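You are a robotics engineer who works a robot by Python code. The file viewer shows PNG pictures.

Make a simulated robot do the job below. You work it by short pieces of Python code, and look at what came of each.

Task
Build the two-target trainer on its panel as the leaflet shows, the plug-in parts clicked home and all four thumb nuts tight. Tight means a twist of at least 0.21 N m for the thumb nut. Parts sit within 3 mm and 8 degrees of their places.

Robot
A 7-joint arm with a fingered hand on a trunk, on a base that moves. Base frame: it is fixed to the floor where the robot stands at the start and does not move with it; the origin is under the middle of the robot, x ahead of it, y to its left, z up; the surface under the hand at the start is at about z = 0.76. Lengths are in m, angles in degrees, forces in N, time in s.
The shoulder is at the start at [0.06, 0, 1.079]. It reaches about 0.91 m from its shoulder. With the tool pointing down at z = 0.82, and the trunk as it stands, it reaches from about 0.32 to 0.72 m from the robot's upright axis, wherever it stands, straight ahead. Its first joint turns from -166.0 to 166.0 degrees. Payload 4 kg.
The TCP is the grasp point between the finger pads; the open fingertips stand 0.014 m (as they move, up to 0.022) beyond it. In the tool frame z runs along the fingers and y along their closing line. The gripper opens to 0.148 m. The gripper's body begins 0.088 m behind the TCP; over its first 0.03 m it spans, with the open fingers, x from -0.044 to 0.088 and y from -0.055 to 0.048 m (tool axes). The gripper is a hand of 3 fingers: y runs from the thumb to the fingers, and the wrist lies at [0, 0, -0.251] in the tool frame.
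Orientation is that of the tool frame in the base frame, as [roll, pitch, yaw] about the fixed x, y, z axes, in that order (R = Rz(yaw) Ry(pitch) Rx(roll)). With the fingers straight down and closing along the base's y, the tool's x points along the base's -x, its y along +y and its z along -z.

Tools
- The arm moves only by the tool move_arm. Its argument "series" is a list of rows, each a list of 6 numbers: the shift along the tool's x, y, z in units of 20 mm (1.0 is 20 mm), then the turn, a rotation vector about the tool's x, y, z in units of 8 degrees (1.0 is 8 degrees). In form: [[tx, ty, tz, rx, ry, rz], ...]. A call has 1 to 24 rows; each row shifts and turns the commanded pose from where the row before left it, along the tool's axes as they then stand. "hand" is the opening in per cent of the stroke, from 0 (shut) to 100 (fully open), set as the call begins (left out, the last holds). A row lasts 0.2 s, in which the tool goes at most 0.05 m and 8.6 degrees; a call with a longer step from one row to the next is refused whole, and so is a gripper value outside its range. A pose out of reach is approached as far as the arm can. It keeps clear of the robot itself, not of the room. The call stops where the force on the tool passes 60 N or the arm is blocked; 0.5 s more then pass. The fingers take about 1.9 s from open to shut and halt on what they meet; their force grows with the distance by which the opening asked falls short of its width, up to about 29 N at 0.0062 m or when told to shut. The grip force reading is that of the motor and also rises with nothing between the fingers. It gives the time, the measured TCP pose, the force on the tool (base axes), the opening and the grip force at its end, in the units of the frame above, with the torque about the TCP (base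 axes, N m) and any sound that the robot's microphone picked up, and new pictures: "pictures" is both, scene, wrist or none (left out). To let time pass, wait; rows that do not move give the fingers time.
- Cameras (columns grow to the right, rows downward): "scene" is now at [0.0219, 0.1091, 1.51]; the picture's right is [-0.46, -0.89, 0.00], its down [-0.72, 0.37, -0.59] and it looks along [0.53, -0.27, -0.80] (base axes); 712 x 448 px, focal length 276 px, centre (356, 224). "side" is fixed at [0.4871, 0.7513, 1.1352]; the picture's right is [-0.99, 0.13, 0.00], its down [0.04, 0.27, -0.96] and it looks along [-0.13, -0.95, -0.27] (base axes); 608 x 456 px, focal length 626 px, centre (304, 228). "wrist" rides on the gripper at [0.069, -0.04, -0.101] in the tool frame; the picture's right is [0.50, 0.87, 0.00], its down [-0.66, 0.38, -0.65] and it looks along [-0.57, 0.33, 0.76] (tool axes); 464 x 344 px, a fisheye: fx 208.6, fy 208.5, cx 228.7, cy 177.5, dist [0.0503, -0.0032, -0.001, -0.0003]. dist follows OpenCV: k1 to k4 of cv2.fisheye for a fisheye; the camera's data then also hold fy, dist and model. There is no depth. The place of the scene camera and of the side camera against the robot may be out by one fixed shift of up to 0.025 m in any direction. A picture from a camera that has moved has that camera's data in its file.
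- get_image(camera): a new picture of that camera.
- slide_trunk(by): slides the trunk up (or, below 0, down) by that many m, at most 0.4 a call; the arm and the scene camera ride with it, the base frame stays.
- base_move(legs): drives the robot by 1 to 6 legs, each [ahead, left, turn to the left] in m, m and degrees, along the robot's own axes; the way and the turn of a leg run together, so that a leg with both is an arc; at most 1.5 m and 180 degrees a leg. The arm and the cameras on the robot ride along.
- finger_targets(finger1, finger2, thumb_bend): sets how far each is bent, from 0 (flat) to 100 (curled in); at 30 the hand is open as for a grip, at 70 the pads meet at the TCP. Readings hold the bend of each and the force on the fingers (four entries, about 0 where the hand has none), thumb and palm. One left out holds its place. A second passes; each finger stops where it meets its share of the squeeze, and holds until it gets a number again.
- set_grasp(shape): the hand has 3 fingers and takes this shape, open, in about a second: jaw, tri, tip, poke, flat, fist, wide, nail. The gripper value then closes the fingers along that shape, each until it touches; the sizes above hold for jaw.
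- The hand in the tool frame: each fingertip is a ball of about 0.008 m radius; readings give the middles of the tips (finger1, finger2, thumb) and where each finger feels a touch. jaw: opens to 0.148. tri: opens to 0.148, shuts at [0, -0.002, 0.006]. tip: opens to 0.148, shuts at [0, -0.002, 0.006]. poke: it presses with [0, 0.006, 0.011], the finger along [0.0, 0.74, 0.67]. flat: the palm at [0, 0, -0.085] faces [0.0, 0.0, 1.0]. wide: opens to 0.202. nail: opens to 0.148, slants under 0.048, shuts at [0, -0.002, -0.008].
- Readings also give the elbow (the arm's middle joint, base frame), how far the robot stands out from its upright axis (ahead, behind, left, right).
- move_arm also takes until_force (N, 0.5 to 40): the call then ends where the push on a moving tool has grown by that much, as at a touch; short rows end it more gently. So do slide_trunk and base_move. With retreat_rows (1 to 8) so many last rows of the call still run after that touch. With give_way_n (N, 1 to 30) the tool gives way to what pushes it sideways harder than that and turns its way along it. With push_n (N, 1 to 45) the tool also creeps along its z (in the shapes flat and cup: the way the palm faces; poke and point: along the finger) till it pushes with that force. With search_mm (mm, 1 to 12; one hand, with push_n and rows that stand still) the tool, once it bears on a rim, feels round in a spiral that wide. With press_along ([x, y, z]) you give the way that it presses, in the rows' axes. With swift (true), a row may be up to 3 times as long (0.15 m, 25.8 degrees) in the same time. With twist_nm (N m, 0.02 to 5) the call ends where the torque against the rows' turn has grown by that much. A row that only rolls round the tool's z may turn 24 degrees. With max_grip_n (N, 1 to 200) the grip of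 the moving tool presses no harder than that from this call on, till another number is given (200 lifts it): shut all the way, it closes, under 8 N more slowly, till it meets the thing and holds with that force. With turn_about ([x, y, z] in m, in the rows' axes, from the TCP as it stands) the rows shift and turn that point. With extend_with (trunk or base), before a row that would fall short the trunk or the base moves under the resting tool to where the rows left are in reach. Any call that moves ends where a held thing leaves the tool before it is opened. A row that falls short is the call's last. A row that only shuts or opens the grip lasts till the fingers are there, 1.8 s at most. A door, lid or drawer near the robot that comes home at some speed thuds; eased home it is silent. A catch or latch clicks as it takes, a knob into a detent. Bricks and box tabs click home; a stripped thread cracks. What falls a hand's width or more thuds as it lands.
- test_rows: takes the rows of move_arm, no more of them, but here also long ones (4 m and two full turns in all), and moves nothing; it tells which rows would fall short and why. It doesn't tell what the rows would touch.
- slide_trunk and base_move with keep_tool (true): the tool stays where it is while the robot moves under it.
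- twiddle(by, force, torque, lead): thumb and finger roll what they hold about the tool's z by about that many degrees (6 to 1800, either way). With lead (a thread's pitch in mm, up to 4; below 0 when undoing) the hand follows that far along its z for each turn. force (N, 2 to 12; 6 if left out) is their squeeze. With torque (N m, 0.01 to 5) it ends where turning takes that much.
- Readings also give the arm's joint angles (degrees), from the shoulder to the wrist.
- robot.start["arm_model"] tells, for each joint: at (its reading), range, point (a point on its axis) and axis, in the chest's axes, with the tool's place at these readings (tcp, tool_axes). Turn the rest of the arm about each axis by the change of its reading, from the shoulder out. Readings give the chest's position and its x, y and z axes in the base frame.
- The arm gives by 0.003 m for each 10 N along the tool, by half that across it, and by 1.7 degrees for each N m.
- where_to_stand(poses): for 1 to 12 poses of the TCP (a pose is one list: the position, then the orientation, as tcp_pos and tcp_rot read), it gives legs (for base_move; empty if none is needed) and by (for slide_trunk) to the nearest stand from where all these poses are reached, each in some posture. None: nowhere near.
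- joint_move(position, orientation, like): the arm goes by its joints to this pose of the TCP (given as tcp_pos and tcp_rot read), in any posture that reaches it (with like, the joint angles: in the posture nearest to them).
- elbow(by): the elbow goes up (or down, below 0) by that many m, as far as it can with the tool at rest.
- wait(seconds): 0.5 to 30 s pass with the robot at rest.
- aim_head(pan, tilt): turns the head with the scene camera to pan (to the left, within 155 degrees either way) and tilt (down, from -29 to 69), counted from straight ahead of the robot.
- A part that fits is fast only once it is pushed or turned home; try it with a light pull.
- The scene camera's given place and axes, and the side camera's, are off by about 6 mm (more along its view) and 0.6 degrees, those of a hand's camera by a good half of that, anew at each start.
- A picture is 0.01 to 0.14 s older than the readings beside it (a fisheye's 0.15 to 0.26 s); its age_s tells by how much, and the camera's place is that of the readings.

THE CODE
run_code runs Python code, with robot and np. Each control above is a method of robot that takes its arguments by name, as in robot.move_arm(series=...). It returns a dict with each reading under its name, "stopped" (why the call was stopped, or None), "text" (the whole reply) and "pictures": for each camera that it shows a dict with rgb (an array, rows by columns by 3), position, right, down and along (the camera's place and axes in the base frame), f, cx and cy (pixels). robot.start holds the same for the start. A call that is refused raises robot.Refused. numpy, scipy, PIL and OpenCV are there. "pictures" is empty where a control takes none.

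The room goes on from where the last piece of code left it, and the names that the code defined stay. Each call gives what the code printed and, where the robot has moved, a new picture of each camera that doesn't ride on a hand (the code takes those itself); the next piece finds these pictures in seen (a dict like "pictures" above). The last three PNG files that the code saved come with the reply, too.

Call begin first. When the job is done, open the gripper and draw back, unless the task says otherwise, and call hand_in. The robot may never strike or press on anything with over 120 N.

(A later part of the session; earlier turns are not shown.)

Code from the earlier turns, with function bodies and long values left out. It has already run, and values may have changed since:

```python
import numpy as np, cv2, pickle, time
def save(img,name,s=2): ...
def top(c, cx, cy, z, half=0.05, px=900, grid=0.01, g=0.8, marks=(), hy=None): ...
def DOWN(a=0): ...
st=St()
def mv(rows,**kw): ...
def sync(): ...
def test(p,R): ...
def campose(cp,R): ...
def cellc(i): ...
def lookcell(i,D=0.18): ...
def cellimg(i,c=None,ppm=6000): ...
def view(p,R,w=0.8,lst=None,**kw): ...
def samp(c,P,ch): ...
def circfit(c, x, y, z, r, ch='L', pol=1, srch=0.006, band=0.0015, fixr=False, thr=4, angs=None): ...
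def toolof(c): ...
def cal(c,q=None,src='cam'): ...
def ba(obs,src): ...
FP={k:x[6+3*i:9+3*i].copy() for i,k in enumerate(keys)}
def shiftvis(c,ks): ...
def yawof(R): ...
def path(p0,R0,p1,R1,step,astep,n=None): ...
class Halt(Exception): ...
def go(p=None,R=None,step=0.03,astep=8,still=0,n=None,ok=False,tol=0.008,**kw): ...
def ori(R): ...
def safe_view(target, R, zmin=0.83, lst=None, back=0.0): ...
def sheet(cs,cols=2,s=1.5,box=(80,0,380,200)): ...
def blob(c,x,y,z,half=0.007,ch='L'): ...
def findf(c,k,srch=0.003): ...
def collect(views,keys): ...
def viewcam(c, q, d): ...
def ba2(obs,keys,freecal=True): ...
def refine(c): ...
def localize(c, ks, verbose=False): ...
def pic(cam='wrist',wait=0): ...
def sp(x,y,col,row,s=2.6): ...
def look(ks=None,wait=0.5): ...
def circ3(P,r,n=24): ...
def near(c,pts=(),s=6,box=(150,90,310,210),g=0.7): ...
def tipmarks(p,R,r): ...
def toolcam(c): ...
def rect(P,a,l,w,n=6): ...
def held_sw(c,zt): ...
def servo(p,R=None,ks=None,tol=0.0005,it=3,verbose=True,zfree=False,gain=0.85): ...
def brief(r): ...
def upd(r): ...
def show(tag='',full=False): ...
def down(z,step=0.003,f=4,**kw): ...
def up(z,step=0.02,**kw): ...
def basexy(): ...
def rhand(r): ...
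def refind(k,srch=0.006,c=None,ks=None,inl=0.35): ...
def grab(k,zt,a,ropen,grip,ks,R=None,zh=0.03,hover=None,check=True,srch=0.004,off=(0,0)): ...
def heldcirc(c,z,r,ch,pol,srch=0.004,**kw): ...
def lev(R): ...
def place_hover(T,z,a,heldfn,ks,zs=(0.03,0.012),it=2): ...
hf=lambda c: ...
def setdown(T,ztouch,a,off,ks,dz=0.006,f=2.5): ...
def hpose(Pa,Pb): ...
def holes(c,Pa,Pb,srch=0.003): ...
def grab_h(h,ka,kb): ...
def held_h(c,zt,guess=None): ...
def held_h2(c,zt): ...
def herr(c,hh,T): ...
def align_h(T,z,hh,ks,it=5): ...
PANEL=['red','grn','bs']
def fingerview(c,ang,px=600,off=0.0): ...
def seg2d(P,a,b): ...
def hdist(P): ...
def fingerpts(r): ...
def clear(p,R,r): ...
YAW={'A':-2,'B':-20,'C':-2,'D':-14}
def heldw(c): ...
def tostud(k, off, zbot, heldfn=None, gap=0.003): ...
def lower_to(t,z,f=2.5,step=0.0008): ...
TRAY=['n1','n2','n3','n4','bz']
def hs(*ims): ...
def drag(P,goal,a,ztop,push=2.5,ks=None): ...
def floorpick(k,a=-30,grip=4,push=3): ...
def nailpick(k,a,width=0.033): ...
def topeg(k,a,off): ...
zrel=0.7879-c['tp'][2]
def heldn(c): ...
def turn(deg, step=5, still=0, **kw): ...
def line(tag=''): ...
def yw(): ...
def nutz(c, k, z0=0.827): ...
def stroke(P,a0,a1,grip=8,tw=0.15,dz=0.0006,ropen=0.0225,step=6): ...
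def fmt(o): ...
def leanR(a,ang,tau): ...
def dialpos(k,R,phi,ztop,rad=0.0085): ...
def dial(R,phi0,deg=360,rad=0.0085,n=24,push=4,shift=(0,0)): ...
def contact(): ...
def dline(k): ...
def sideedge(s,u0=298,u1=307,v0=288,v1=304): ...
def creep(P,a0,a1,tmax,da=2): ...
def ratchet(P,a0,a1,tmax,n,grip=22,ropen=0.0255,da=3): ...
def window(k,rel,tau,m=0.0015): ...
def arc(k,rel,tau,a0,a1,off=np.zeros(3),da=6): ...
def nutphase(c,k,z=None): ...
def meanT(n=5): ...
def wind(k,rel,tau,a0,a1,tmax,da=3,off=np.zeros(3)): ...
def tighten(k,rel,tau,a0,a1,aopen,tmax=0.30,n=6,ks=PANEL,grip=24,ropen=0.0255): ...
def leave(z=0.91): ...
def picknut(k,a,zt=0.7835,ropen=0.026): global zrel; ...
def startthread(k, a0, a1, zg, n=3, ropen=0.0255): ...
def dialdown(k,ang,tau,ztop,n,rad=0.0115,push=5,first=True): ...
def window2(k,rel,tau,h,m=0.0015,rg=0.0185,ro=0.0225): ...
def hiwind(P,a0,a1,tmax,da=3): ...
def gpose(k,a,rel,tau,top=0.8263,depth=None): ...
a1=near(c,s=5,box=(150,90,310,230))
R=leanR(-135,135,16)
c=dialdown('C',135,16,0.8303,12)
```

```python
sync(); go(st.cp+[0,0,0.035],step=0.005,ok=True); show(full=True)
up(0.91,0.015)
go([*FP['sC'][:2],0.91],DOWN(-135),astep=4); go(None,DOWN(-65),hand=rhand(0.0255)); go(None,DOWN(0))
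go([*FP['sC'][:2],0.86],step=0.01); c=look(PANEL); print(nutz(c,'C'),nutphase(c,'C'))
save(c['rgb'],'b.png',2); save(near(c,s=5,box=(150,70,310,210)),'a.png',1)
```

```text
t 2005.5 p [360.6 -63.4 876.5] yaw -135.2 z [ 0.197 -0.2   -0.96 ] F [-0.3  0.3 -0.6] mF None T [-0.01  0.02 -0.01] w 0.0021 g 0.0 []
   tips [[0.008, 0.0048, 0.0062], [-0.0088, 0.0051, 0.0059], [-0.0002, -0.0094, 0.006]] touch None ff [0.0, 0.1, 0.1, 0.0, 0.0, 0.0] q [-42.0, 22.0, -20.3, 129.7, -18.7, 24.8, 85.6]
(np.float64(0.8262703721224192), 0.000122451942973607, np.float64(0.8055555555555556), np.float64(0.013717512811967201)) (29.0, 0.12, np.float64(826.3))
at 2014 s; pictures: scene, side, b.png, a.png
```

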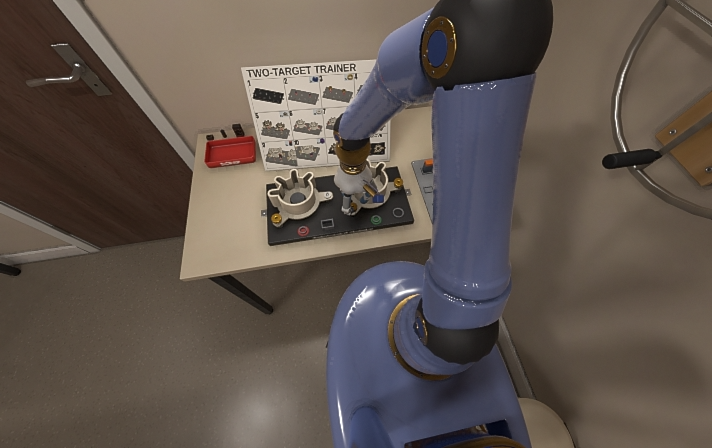

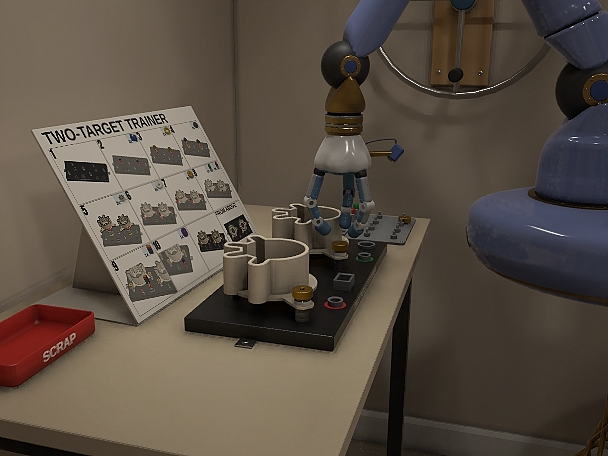

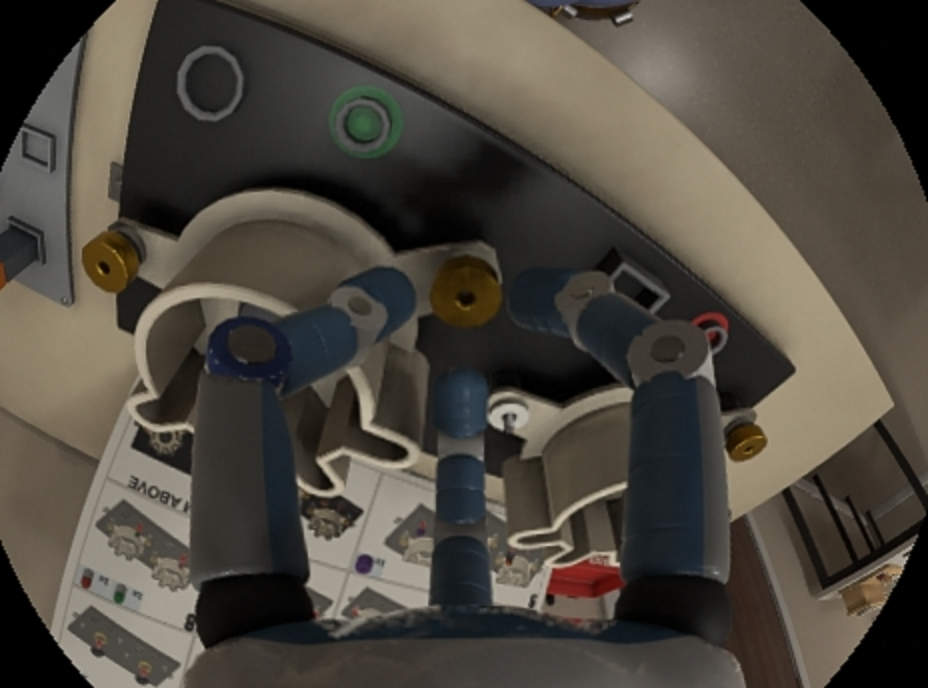

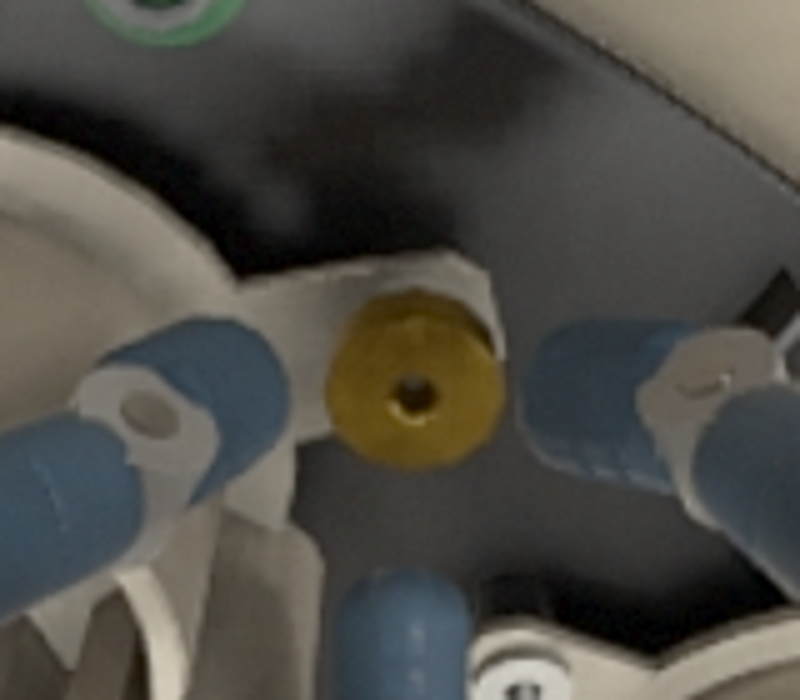

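```python
print(' '.join('%d:%.0f/%.0f'%(a,1e3*clear(*gpose('C',a,165,9),0.0185),1e3*clear(*gpose('C',a,165,9),0.0255)) for a in range(-30,16,5)))
p,R=gpose('C',0,165,9)
st.cp=c['tp'].copy()
go(p+[0,0,0.025],R,astep=3); servo(p+[0,0,0.016],R,PANEL,it=1); go(p,R,step=0.003,until_force=3.5)
arc('C',165,9,0,6)
tighten('C',165,9,6,-25,-16,n=7)
```

```text
-30:4/-1 -25:4/-0 -20:5/1 -15:7/3 -10:9/6 -5:12/9 0:13/11 5:10/8 10:6/4 15:3/0
servo 1 err [ 0.2 -1.   0.9] 0.12 ['grn', 'bs'] at [364.4 -64.2 843.1]
start [-0.5 -0.7  0.3] phase (28.5, 0.07, np.float64(826.7)) ff 0.1
[(3, 0.05), (0, 0.02), (-3, -0.01), (-6, 0.03), (-9, 0.02), (-12, -0.03), (-15, 0.03), (-18, 0.03), (-21, 0.05), (-24, 0.03), (-25, 0.04)] F [-0.4 -0.2 -0.2] T [0.07 0.05 0.04]
unwound to -16 -0.02
start [ 0.3 -0.3  0.3] phase (0.0, 0.07, np.float64(826.7)) ff 0.1
[(3, 0.0), (0, 0.01), (-3, 0.06), (-6, 0.06), (-9, 0.03), (-12, 0.06), (-15, 0.06), (-18, 0.06), (-21, 0.04), (-24, 0.09), (-25, -0.01)] F [ 1.3 -4.3 -0.4] T [-0.02  0.07 -0.01]
unwound to -16 -0.1
start [-0.2 -0.3 -0.6] phase (3.0, 0.07, np.float64(826.6)) ff 0.1
[(3, 0.07), (0, 0.08), (-3, 0.03), (-6, 0.06), (-9, 0.06), (-12, 0.07), (-15, 0.04), (-18, 0.08), (-21, 0.11), (-24, 0.1), (-25, 0.07)] F [ 0.2 -0.  -1.3] T [ 0.04 -0.    0.07]
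unwound to -16 -0.05
start [0.1 0.6 0.1] phase (29.2, 0.11, np.float64(826.6)) ff 0.1
[(3, 0.07), (0, 0.12), (-3, 0.07), (-6, 0.1), (-9, 0.13), (-12, 0.12), (-15, 0.12), (-18, 0.13), (-21, 0.1), (-24, 0.15), (-25, 0.16)] F [-0.6 -1.8  1.3] T [0.04 0.07 0.16]
unwound to -16 -0.05
start [ 0.2 -0.  -0.3] phase (29.1, 0.09, np.float64(826.4)) ff 0.1
[(3, 0.16), (0, 0.19), (-3, 0.17), (-6, 0.18), (-9, 0.17), (-12, 0.2), (-15, 0.23), (-17, 0.22), (-20, 0.2), (-23, 0.23), (-25, 0.25)] F [ 2.3 -0.6  0.1] T [0.04 0.03 0.25]
unwound to -13 -0.06
start [ 0.  -0.   0.5] phase (29.9, 0.07, np.float64(826.2)) ff 0.1
[(3, 0.14), (0, 0.11), (-3, 0.19), (-6, 0.23), (-8, 0.21), (-11, 0.15), (-14, 0.09), (-17, 0.14), (-20, 0.18), (-23, 0.23), (-25, 0.24)] F [ 3.  -1.6  3.6] T [0.07 0.09 0.24]
unwound to -13 0.05
start [-0.5  0.7  0.2] phase (27.8, 0.11, np.float64(826.3)) ff 0.0
[(3, 0.16), (0, 0.17), (-3, 0.17), (-6, 0.22), (-9, 0.2), (-12, 0.23), (-14, 0.24), (-16, 0.22), (-19, 0.23), (-21, 0.22), (-24, 0.16), (-25, 0.14)] F [4.4 1.6 0.2] T [0.12 0.05 0.14]
unwound to -16 -0.11
end phase (23.2, 0.12, np.float64(826.4))
at 2143 s; pictures: scene, side
```

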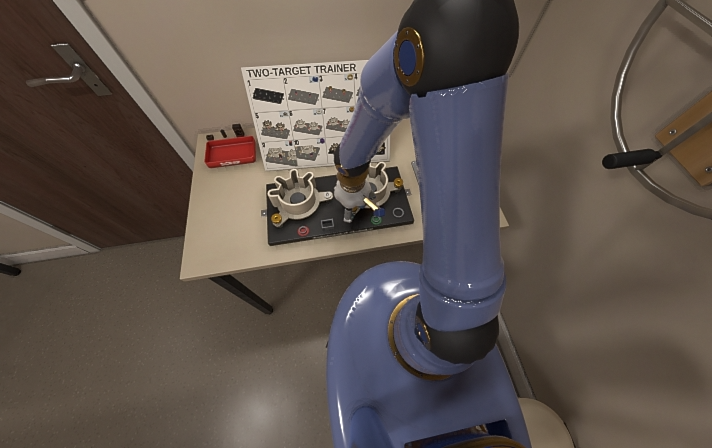

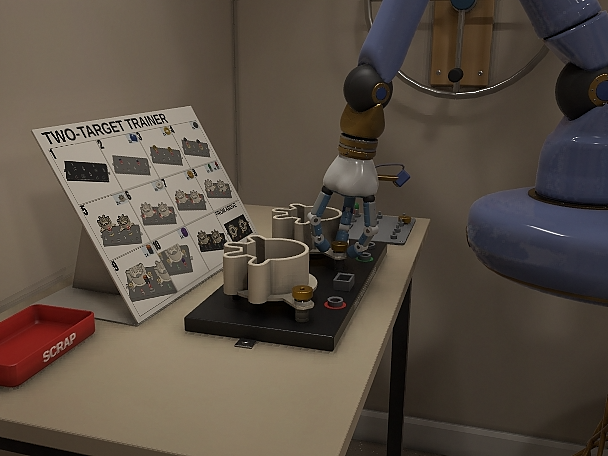

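```python
def probe(k,rel,tau,a0,span,tmax,grip=29,ropen=0.0255):
    p,R=gpose(k,a0,rel,tau); c=servo(p,R,PANEL,it=2,verbose=False); ph=nutphase(c,k); print('start',np.round((c['tp']-p)*1e3,1),'phase',ph)
    mv([[0]*6]*6,hand=0,max_grip_n=grip); print('grip',st.r['gripper_force'],st.r['finger forces'],'T',np.round(st.T,2),st.r['touch'])
    T,a=wind(k,rel,tau,a0,a0-span,tmax,da=2); print('mean',meanT(4)); print('   ',st.r['finger forces'],st.r['touch'],st.r['fingertips'])
    b=a
    while b<a0 and st.T[2]>0.06:
        b=min(a0,b+3); go(*gpose(k,b,rel,tau),still=1)
    mv([[0]*6]*3,hand=rhand(ropen)); arc(k,rel,tau,b,a0)
    c=look(PANEL); print('end phase',nutphase(c,k)); return c
c=probe('C',165,9,6,14,0.30)
arc('C',165,9,6,-2)
c=probe('C',165,9,-2,14,0.30)
print(st.heard)
```

```text
start [-0.4  0.1 -0.5] phase (22.9, 0.13, np.float64(826.3))
grip 29.3 [25.3, 25.1, 0.0, 0.0, 28.3, 0.0] T [-0.01  0.06  0.05] [[0.0118, 0.006, 0.0045], [-0.0127, 0.0074, 0.0047], [0.0, -0.0131, 0.005]]
[(4, 0.08), (2, 0.17), (0, 0.18), (-2, 0.23), (-4, 0.24), (-6, 0.26), (-8, 0.3)] F [ 1.1 -3.6 -0.5] T [-0.03  0.06  0.28]
mean (array([-0.059,  0.073,  0.295]), array([0.012, 0.021, 0.023]), array([ 2.5, -3.9,  0.2]))
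    [24.9, 29.0, 0.0, 0.0, 32.1, 0.1] [[0.0122, 0.0066, 0.0058], [-0.0133, 0.0056, 0.0048], [0.0011, -0.0145, 0.0057]] [[0.0163, 0.008, 0.0051], [-0.0156, 0.009, 0.0055], [0.0002, -0.0176, 0.0062]]
end phase (15.3, 0.11, np.float64(826.3))
start [-0.3  0.3  0.5] phase (17.2, 0.12, np.float64(826.4))
grip 28.5 [27.9, 26.3, 0.0, 0.0, 25.6, 0.1] T [0.05 0.08 0.04] [[0.0108, 0.0072, 0.0069], [-0.0119, 0.0075, 0.0049], [-0.0001, -0.0148, 0.0043]]
[(-4, 0.07), (-6, 0.13), (-8, 0.17), (-10, 0.29), (-12, 0.31)] F [-0.4  3.   0.3] T [0.04 0.11 0.32]
mean (array([0.045, 0.096, 0.3  ]), array([0.024, 0.029, 0.01 ]), array([-0.5,  2.9,  0.1]))
    [28.0, 28.3, 0.1, 0.1, 26.7, 0.0] [[0.012, 0.0072, 0.0055], [-0.0125, 0.0071, 0.0046], [0.0008, -0.0144, 0.0045]] [[0.016, 0.009, 0.0041], [-0.0167, 0.0086, 0.0049], [0.0001, -0.0178, 0.0048]]
end phase (8.8, 0.12, np.float64(826.5))
[(352.8, 'snap')]
at 2177 s; pictures: scene, side
```

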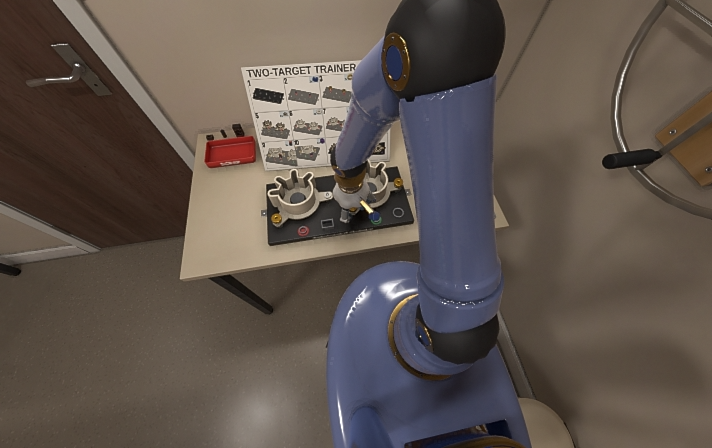

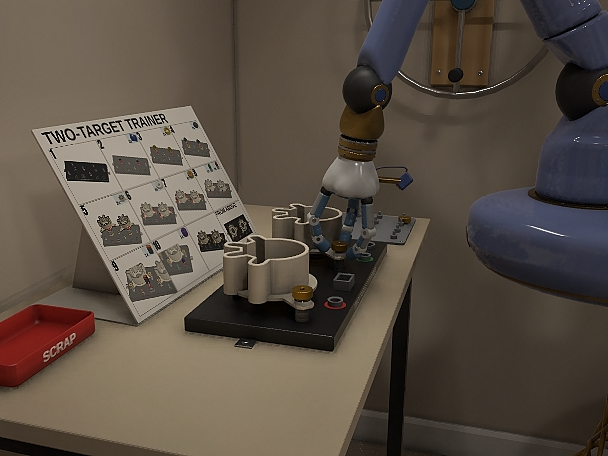

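```python
c=probe('C',165,9,-2,14,0.235)
```

```text
start [ 0.3 -0.2  0. ] phase (9.2, 0.11, np.float64(826.5))
grip 20.7 [18.4, 17.4, 0.0, 0.0, 17.8, 0.1] T [0.02 0.11 0.02] [[0.0122, 0.0072, 0.0061], [-0.0121, 0.0065, 0.0049], [0.0005, -0.013, 0.005]]
[(-4, 0.03), (-6, 0.08), (-8, 0.08), (-10, 0.21), (-12, 0.3)] F [ 2.4 -1.9 -1.9] T [0.04 0.07 0.3 ]
mean (array([0.03 , 0.081, 0.288]), array([0.02 , 0.008, 0.022]), array([-0.1, -0.8, -2.6]))
    [27.3, 26.2, 0.0, 0.1, 27.5, 0.0] [[0.0124, 0.0065, 0.0061], [-0.012, 0.0076, 0.0052], [0.0002, -0.0128, 0.0053]] [[0.0158, 0.0093, 0.0048], [-0.0153, 0.0094, 0.0054], [0.0002, -0.018, 0.0055]]
end phase (8.1, 0.1, np.float64(826.5))
at 2194 s; pictures: scene, side
```

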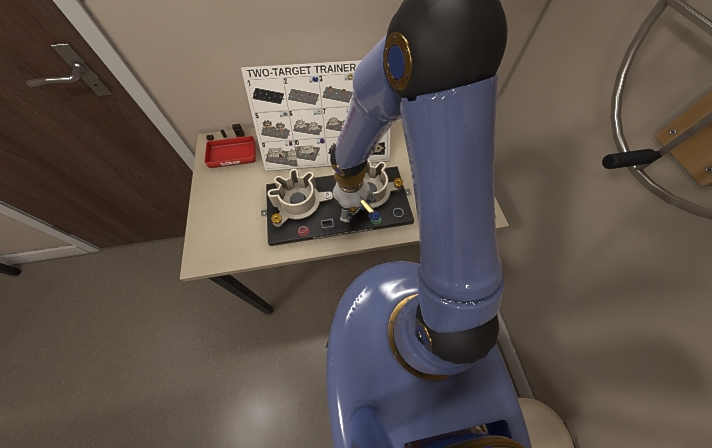

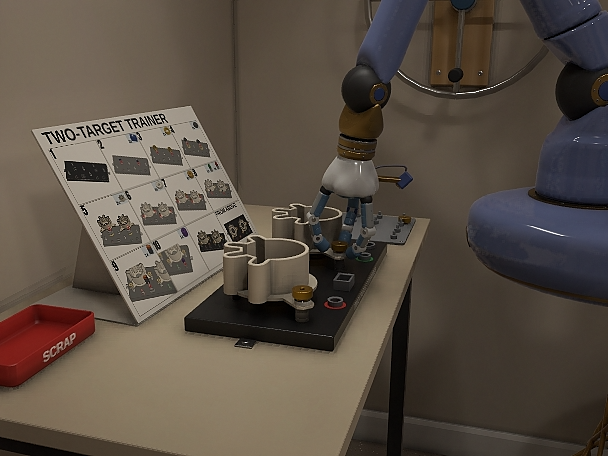

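```python
leave()
P=FP['n3']; go([0.33,-0.30,0.91],DOWN(-28),astep=5); go([P[0],P[1],0.88])
go([P[0],P[1],0.83],step=0.012); c=look(TRAY); refind('n3',0.004,c=c)
g=np.array([P[0],P[1],0.7835])
save(top(c,P[0],P[1],0.776,0.05,700,0.01,marks=tipmarks(g,DOWN(-28),0.0255)),'a.png',1)
print(st.r['elbow'],st.r['stands out'])
```

```text
n3 moved by [-0.  0.  0.] inl 0.88 r 3.3
[0.0213, -0.3443, 1.3355] [0.434, 0.341, 0.326, 0.355]
at 2202 s; pictures: scene, side, a.png
```

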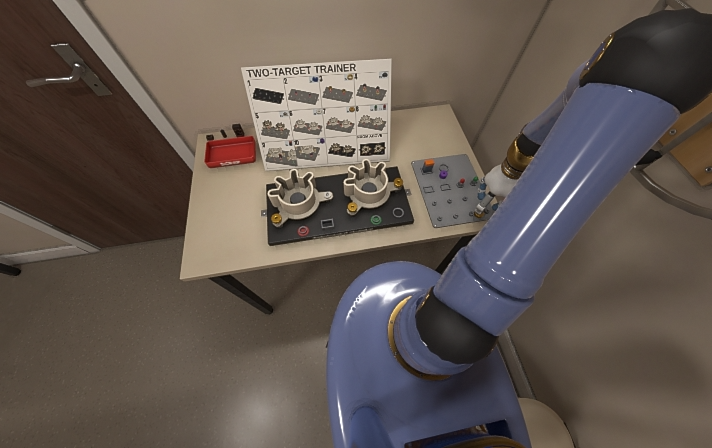

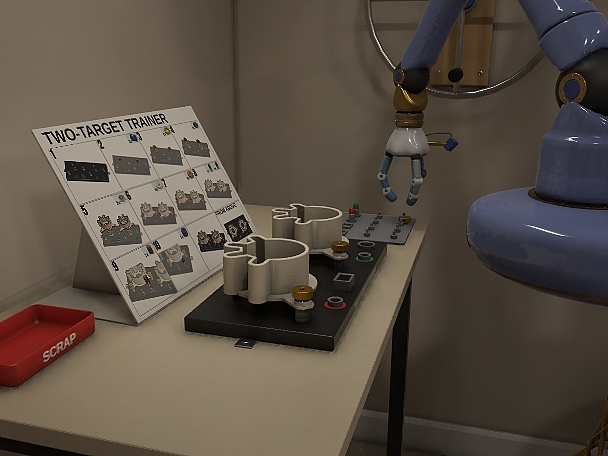

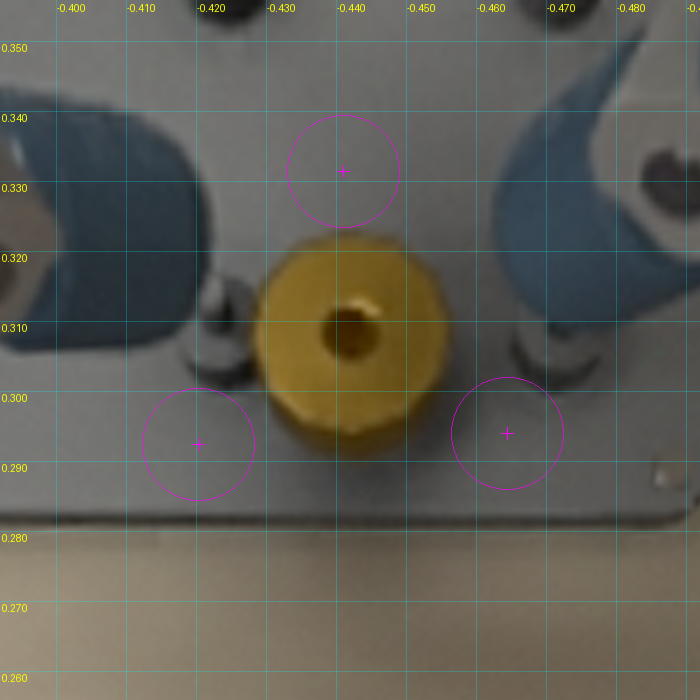

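```python
c,o=picknut('n3',-28,ropen=0.0255)
a1=near(c,s=5,box=(170,100,300,220))
print(' '.join('%d:%.0f/%.0f'%(a,1e3*clear([*FP['sB'][:2],0.8335],DOWN(a),0.0195),1e3*clear([*FP['sB'][:2],0.8335],DOWN(a),0.0245)) for a in range(-28,0,2)))
YAW['B']=-18
go([0.33,-0.30,0.91])
c,t=tostud('B',o,zrel-0.0135,heldn,gap=0.003)
print(t)
c,r=lower_to(t,0.8298-zrel-0.003,f=2.5,step=0.0008)
print(c['tp'],nutz(c,'B'))
save(hs(a1,near(c,s=5,box=(170,100,300,220))),'a.png',1)
```

```text
n3 moved by [-0.  0.  0.] inl 0.96 r 3.4
servo 1 err [ 0.3 -0.7  0.2] 0.21 ['n3'] at [ 305.5 -441.3  813.3]
pre [-1.9  0.8  0.9]
servo 1 err [-0.5 -0.3  0.1] 0.2 ['n3'] at [ 306.3 -441.7  783.4]
grip t 2211.4 p [ 305.5 -441.4  783.6] yaw -28.1 z [-0.002 -0.001 -1.   ] F [-0.1  0.1  0.8] mF [0.07, -0.08, 0.26] T [-0.04  0.02  0.  ] w 0.0257 g 7.1 []
   tips [[0.0159, 0.009, 0.005], [-0.0167, 0.01, 0.0062], [0.0002, -0.0207, 0.0048]] touch [[0.0119, 0.0052, 0.0051], [-0.0119, 0.0072, 0.0056], [-0.0015, -0.0149, 0.0051]] ff [6.2, 6.5, 0.0, 0.0, 6.3, 0.0] q [45.2, 40.9, 2.4, 113.3, -3.9, 26.1, -101.4]
zrel -0.003439632674854365
held (array([ 0.2, -0.7, -3.4]), np.float64(3.2), np.float64(0.94))
lifted t 2215.6 p [ 305.5 -442.4  849.7] yaw -28.2 z [-0.004  0.    -1.   ] F [ 0.2  0.2 -0.8] mF [-0.16, 0.14, -0.57] T [ 0.01  0.   -0.01] w 0.0249 g 7.4 []
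   tips [[0.0175, 0.0083, 0.006], [-0.0171, 0.0088, 0.0069], [0.0, -0.0212, 0.0058]] touch [[0.0117, 0.0048, 0.0061], [-0.0116, 0.0069, 0.0058], [-0.0005, -0.0145, 0.0052]] ff [4.9, 6.2, 0.0, 0.0, 6.5, 0.1] q [46.2, 31.8, 3.6, 113.6, -3.5, 34.8, -101.8]
held (array([ 0.1, -1. , -3.4]), np.float64(3.1), np.float64(0.94))
held (array([ 0.1, -1.2, -3.4]), np.float64(13.5), np.float64(0.69))
-28:-2/-4 -26:-0/-2 -24:1/-1 -22:2/1 -20:4/2 -18:5/2 -16:4/1 -14:3/0 -12:2/-1 -10:1/-1 -8:1/-2 -6:0/-3 -4:0/-3 -2:-0/-3
held (array([ 0.3, -0.7, -3.4]), np.float64(3.0), np.float64(0.9))
servo 1 err [-0.1  0.7 -1.4] 0.1 ['red', 'bs'] at [428.1  -0.8 876.4]
servo 1 err [-0.1  0.6 -0.9] 0.11 ['red'] at [428.1  -0.7 848.4]
servo 4 err [ 0.7 -0.4 -0.4] 0.09 ['red'] at [427.3   0.3 839.8]
[ 0.428  -0.0001  0.8394]
lowered [0.7 0.4 7.1]
 t 2235.2 p [429.2  -0.5 837.8] yaw -18.0 z [-0. -0. -1.] F [-0.9 -0.7 -0.2] mF [-0.99, -1.02, -0.14] T [-0.01  0.04  0.01] w 0.0252 g 9.9 []
   tips [[0.0161, 0.0087, 0.0056], [-0.0156, 0.0099, 0.0059], [0.0003, -0.0186, 0.0046]] touch [[0.012, 0.0059, 0.0061], [-0.0119, 0.0086, 0.0064], [-0.0013, -0.0142, 0.0051]] ff [7.9, 8.7, 0.0, 0.0, 9.7, 0.0] q [-9.4, 38.2, 12.8, 105.3, -12.8, 37.9, -41.9]
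[0.4287 0.0003 0.8373] (np.float64(0.8350859085385234), 0.0005848756037087873, np.float64(0.6666666666666666), np.float64(0.013587217585189784))
at 2235 s; pictures: scene, side, a.png
```

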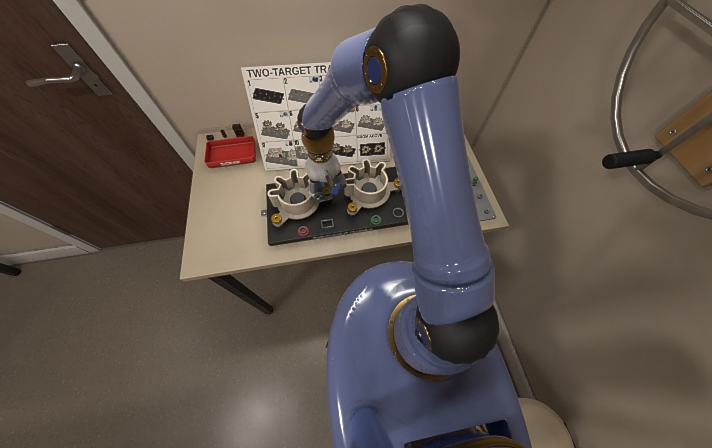

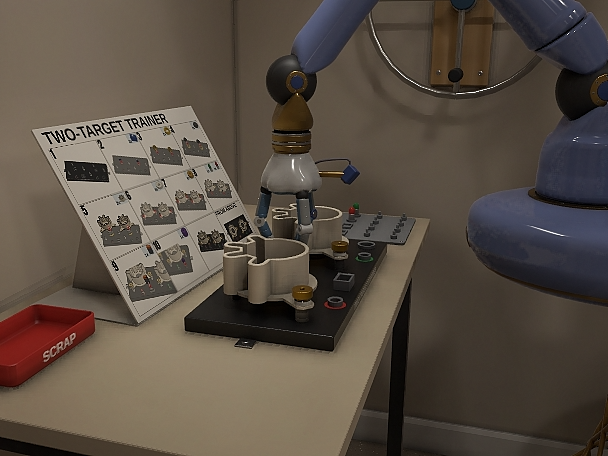

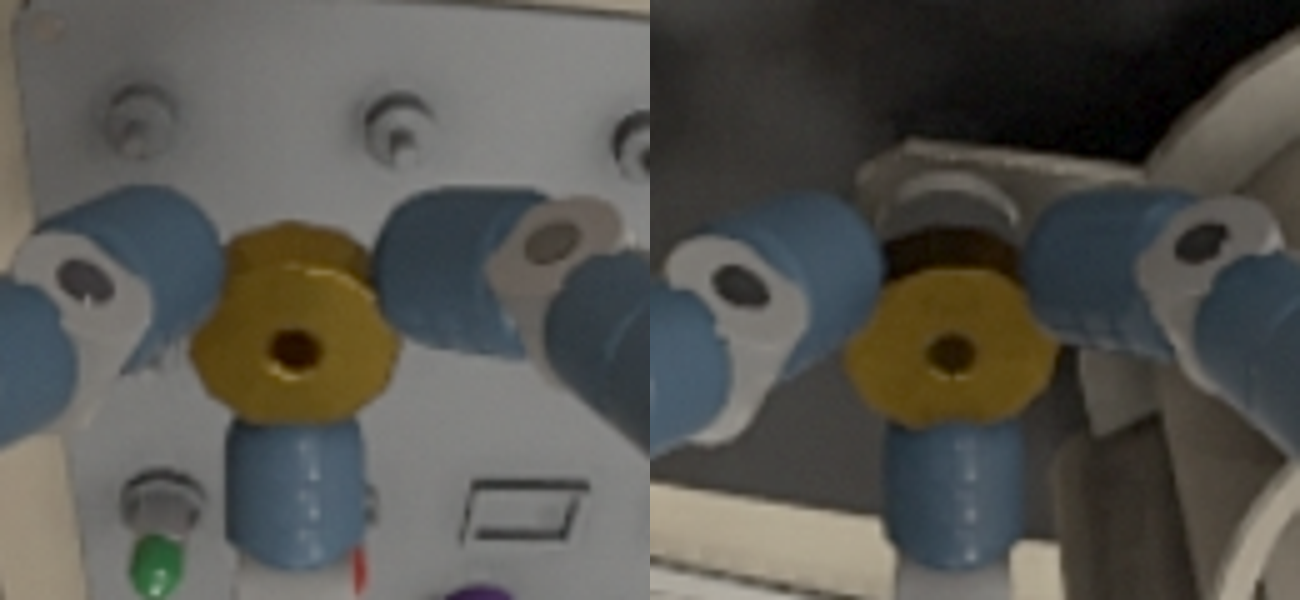

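```python
st.cp=c['tp'].copy()
go(st.cp+[-0.0008,-0.0008,0.0002],step=0.002,still=3); show()
mv([[0]*6]*12,push_n=2.5); show(full=True); sync()
c=look(PANEL); o=heldn(c); print(np.round(c['tp']*1e3,1),nutz(c,'B'))
```

```text
t 2236.1 p [427.7  -0.8 837.9] yaw -18.0 z [ 0.001  0.002 -1.   ] F [-0.1  0.2  0.3] mF [-0.06, 0.04, -0.37] T [-0.01 -0.   -0.02] w 0.0252 g 9.5 []
 t 2238.7 p [428.   -0.8 833.4] yaw -18.0 z [ 0.001  0.002 -1.   ] F [0.3 0.9 1.9] mF [0.21, 0.12, 0.63] T [-0.01 -0.04  0.  ] w 0.0258 g 10.4 []
   tips [[0.0155, 0.0087, 0.0047], [-0.0168, 0.0093, 0.0061], [0.0003, -0.0195, 0.0049]] touch [[0.0121, 0.0059, 0.0059], [-0.0121, 0.0069, 0.006], [-0.0008, -0.014, 0.0054]] ff [8.8, 9.1, 0.0, 0.0, 9.1, 0.0] q [-9.4, 38.6, 12.7, 105.6, -12.9, 37.2, -41.9]
held (array([ 1. , -0.3, -3.4]), np.float64(3.2), np.float64(0.85))
[428.2  -0.2 833.2] (np.float64(0.8305289055834139), -8.98607765808901e-05, np.float64(0.7083333333333334), np.float64(0.013724798191720514))
at 2239 s; pictures: scene, side
```

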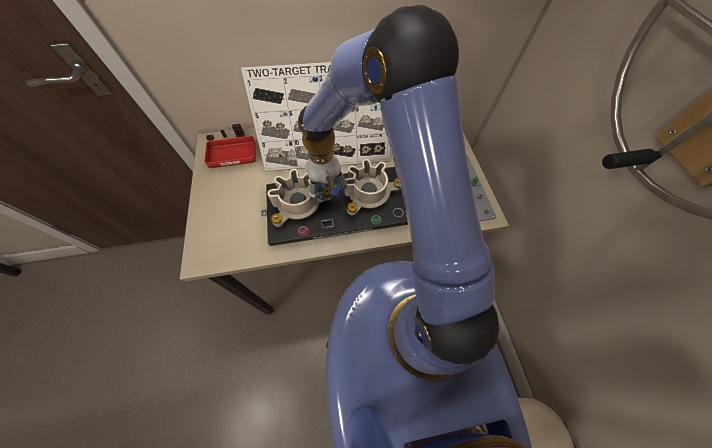

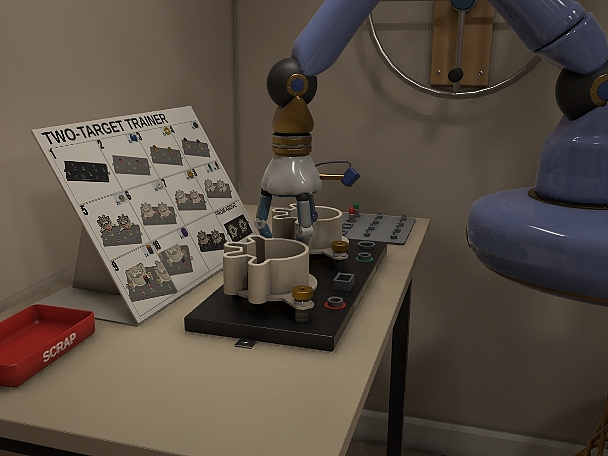

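```python
print(' '.join('%d:%.0f/%.0f'%(a,1e3*clear([*FP['sB'][:2],0.8352],DOWN(a),0.0195),1e3*clear([*FP['sB'][:2],0.8352],DOWN(a),0.0245)) for a in range(-28,0,2)))
c,r=startthread('B',-13,-22,0.8352,n=5,ropen=0.0245)
save(near(c,s=5,box=(150,90,310,230)),'a.png',1)
```

```text
-28:-1/-3 -26:0/-2 -24:1/-0 -22:3/1 -20:4/2 -18:5/3 -16:5/2 -14:4/1 -12:3/0 -10:2/-1 -8:2/-1 -6:1/-2 -4:1/-2 -2:1/-2
push t2242.4 [428.2  -0.6 833.4] yaw -18.1 F [ 0.2 -0.   1. ] T [-0.03 -0.03 -0.04] w 0.0249 g 9.7 
fwd t2243.3 [428.5  -0.9 833.5] yaw -21.9 F [ 0.7 -1.2  1.9] T [-0.04  0.    0.06] w 0.0249 g 7.5 
ff 1.3 0.1 phase (17.7, 0.11, np.float64(830.3)) [-0.  -0.5  0.8]
fwd t2250.1 [427.8  -1.5 834.3] yaw -21.9 F [-0.4 -0.7  3.1] T [-0.01 -0.03  0.  ] w 0.0255 g 10.2 
ff 0.3 0.1 phase (16.0, 0.11, np.float64(830.3)) [-0.6 -0.7  0.5]
fwd t2256.7 [427.5  -3.3 834.2] yaw -22.3 F [-1.  -1.2  2.9] T [-0.03 -0.03  0.02] w 0.0256 g 10.0 
ff 0.9 0.1 phase (10.4, 0.11, np.float64(830.4)) [-0.  -0.   0.3]
fwd t2262.3 [428.6  -1.6 835.1] yaw -21.7 F [ 0.5 -0.8  2.4] T [-0.   -0.02  0.05] w 0.0254 g 10.4 
ff 1.0 0.1 phase (1.6, 0.15, np.float64(830.5)) [0.5 0.1 0.6]
fwd t2268.0 [428.1  -1.6 835.3] yaw -22.0 F [ 0.4 -0.6  2.6] T [-0.02  0.    0.04] w 0.0257 g 10.1 
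ff 1.3 0.2 phase (23.9, 0.1, np.float64(830.4)) [ 0.9 -0.3 -0.4]
fwd t2274.5 [429.3  -1.  833.5] yaw -21.8 F [1.4 1.  2.9] T [0.02 0.01 0.04] w 0.0255 g 9.9 
phase (20.8, 0.12, np.float64(830.1))
pull t 2280.7 p [427.   -0.8 834.7] yaw -17.8 z [-0.003 -0.004 -1.   ] F [ 0.6 -1.3  0.3] mF None T [-0.   -0.02  0.01] w 0.0232 g 10.3 ["stopped in row 6: the force on the tool changed by as much as was asked; the commanded pose now lies on the row's line, as far along as the tool got"]
[428.4  -1.  834.9] (np.float64(0.8300429430860008), 0.00021070509361353467, np.float64(0.625), np.float64(0.0137895640207496))
phase (21.1, 0.13, np.float64(830.1))
at 2283 s; pictures: scene, side, a.png
```

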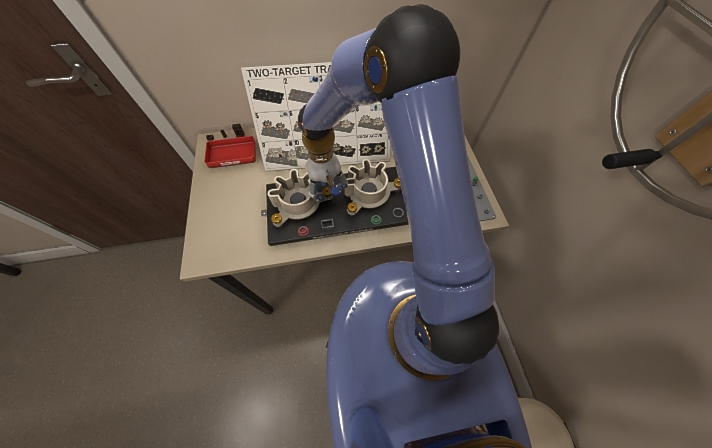

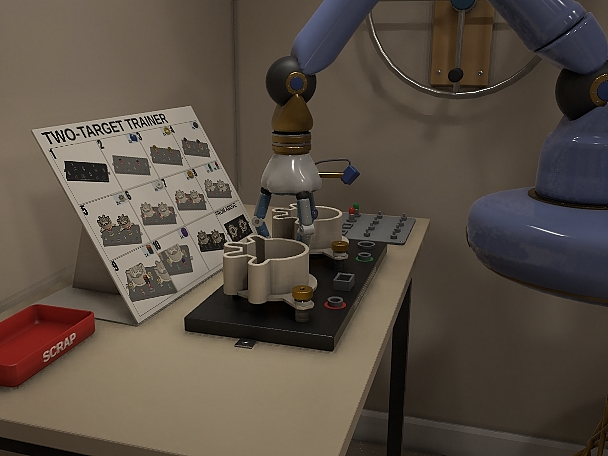

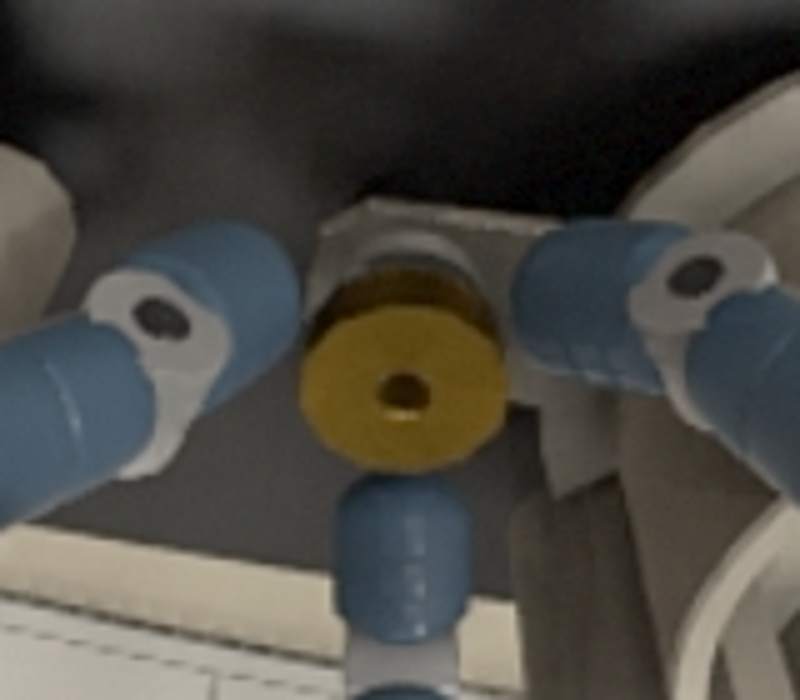

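```python
leave(0.91)
res=[]
for ang in range(140,200,4):
    for dl in (-20,-10,0,10,20):
        for tau in (14,18,22):
            R=leanR(ang+90,ang+dl,tau)
            cl=min(clear(dialpos('B',R,ph,0.8272,0.0105),R,0.0095) for ph in range(0,360,30))
            res.append((round(cl*1e3,1),ang,dl,tau))
print(sorted(res,reverse=True)[:12])
print([r for r in sorted(res,reverse=True) if r[2]==0][:6])
```

```text
[(np.float64(4.8), 156, -10, 22), (np.float64(4.5), 152, -10, 22), (np.float64(4.4), 148, -10, 22), (np.float64(4.2), 160, -10, 18), (np.float64(3.8), 164, 0, 22), (np.float64(3.8), 156, -10, 18), (np.float64(3.6), 164, 0, 18), (np.float64(3.5), 160, -10, 22), (np.float64(3.4), 160, 0, 22), (np.float64(3.4), 160, -10, 14), (np.float64(3.3), 164, -10, 14), (np.float64(3.3), 152, -10, 18)]
[(np.float64(3.8), 164, 0, 22), (np.float64(3.6), 164, 0, 18), (np.float64(3.4), 160, 0, 22), (np.float64(3.1), 164, 0, 14), (np.float64(3.1), 156, 0, 22), (np.float64(3.1), 144, 0, 22)]
at 2286 s; pictures: scene, side
```

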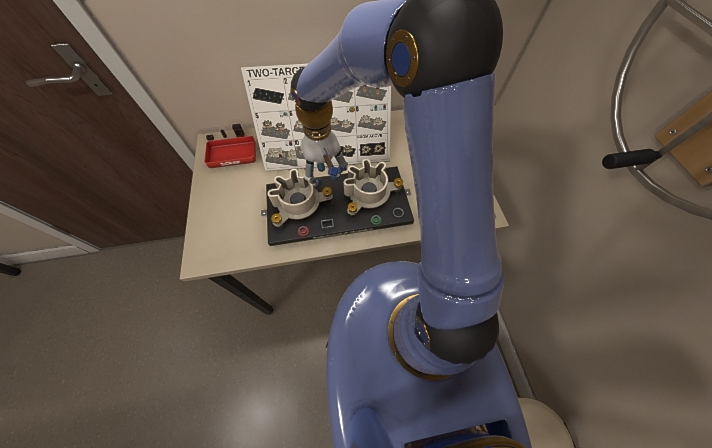

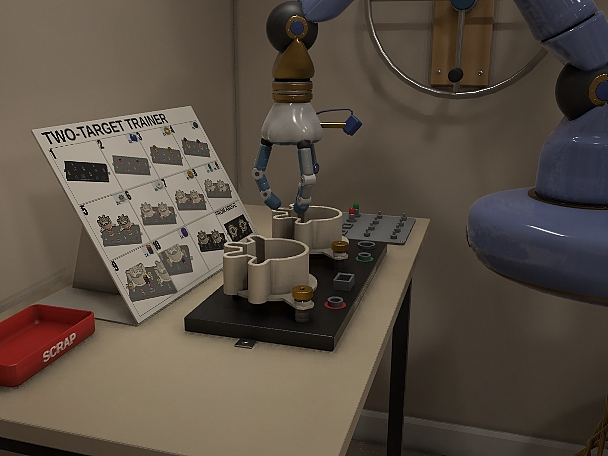

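```python
def dialdown(k,ang,tau,ztop,n,rad=0.0105,push=5,first=True):
    a=ang+90; a=a-360 if a>85 else a
    R=leanR(a,ang,tau); p=dialpos(k,R,ang,ztop+0.001,rad)
    if first:
        print('clear',round(1e3*min(clear(dialpos(k,R,ph,0.8275,rad),R,0.0095) for ph in range(0,360,15)),1))
        mv([[0]*6]*3,hand=rhand(0.0095))
        go([p[0],p[1],0.91],DOWN(a)); go([p[0],p[1],0.90],R,astep=4)
    servo(p+[0,0,0.035],R,PANEL,it=1)
    go(p+[0,0,0.008],R,step=0.006,until_force=4)
    c=servo(p+[0,0,0.005],R,PANEL,it=1)
    r=go(p-[0,0,0.005],step=0.001,until_force=2.5,ok=True); dline(k)
    if not r['stopped']: raise Halt('no touch')
    mv([[0]*6]*4,push_n=push,press_along=list(R.T@np.array([0,0,-1.])))
    S=np.array([*FP['s'+k][:2],0]); Q=[]
    def bad():
        t=st.r.get('touch') or [None]*3
        return t[0] is not None or t[1] is not None or t[2] is None or np.linalg.norm(st.F[:2])>8 or st.r['stopped']
    good=True
    for i in range(4):
        dial(R,ang-90*i,deg=90,rad=rad,n=6,push=push); dline(k); q=contact()
        if bad(): good=False; break
        Q.append(q-S)
    if good:
        sh=np.clip(-np.mean(Q,0)[:2],-0.002,0.002)*0.8; print('shift',sh)
        for i in range(n-1):
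            r=dial(R,ang,rad=rad,push=push,shift=sh if i==0 else (0,0)); dline(k)
            if bad(): show(full=True); break
    sync(); tgt=st.cp+[0,0,0.035]
    for i in range(3):
        r=go(tgt,step=0.005,ok=True)
        if not r['stopped']: break
        sync()
    c=look(PANEL); st.cp=c['tp'].copy(); print('nut',nutphase(c,k)); return c
go([*FP['sB'][:2],0.91],DOWN(-62))
c=dialdown('B',163,17,0.8303,6)
save(c['rgb'],'b.png',2)
```

```text
clear 3.0
servo 1 err [ 1.1  0.3 -0.6] 0.42 [] at [421.9   0.4 883.8]
servo 1 err [0.  0.4 0.2] 0.38 [] at [422.9   0.3 852.9]
t2298.6 [421.2  -0.5 848.5] F [-0.2  0.1  1.4] contact [-11.3   1.  831.2] others False False stopped in row 8: the force on the tool changed by as much as was asked; the commanded pose now lies on the row's line, as far along as the tool got
t2301.5 [434.    7.8 849.4] F [-3.7 -0.3  6.6] contact [ -0.7   9.3 831.6] others False False 
t2303.2 [440.7  -4.7 848.7] F [1.1 1.1 3. ] contact [  7.7  -3.6 832.8] others False False 
t2304.9 [429.8 -12.7 847.8] F [ 2.  -0.2  4.6] contact [ -2.7 -12.  832.2] others False False 
t2306.6 [422.7  -0.5 848.1] F [ 1.4 -2.9  6.4] contact [-12.3   2.1 830. ] others False False 
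shift [0.0016 0.0008]
t2312.0 [422.5  -1.1 846.6] F [-0.7 -4.   7.3] contact [-11.7   1.7 829.6] others False False 
t2317.3 [423.4  -1.7 847.5] F [ 2.  -3.5  5.9] contact [-10.9  -0.1 831.4] others False False 
t2322.6 [423.4  -2.2 847.6] F [ 0.3 -3.8  7.1] contact [ -8.9   1.1 830.2] others False False 
t2327.8 [423.3  -1.9 847.2] F [ 0.3 -3.8  7.3] contact [ -9.7   0.1 829.4] others False False 
t2333.0 [423.2  -1.7 847. ] F [ 0.9 -2.1  8.1] contact [-10.2  -0.4 829.7] others False False 
nut (19.6, 0.09, np.float64(827.5))
at 2335 s; pictures: scene, side, b.png
```

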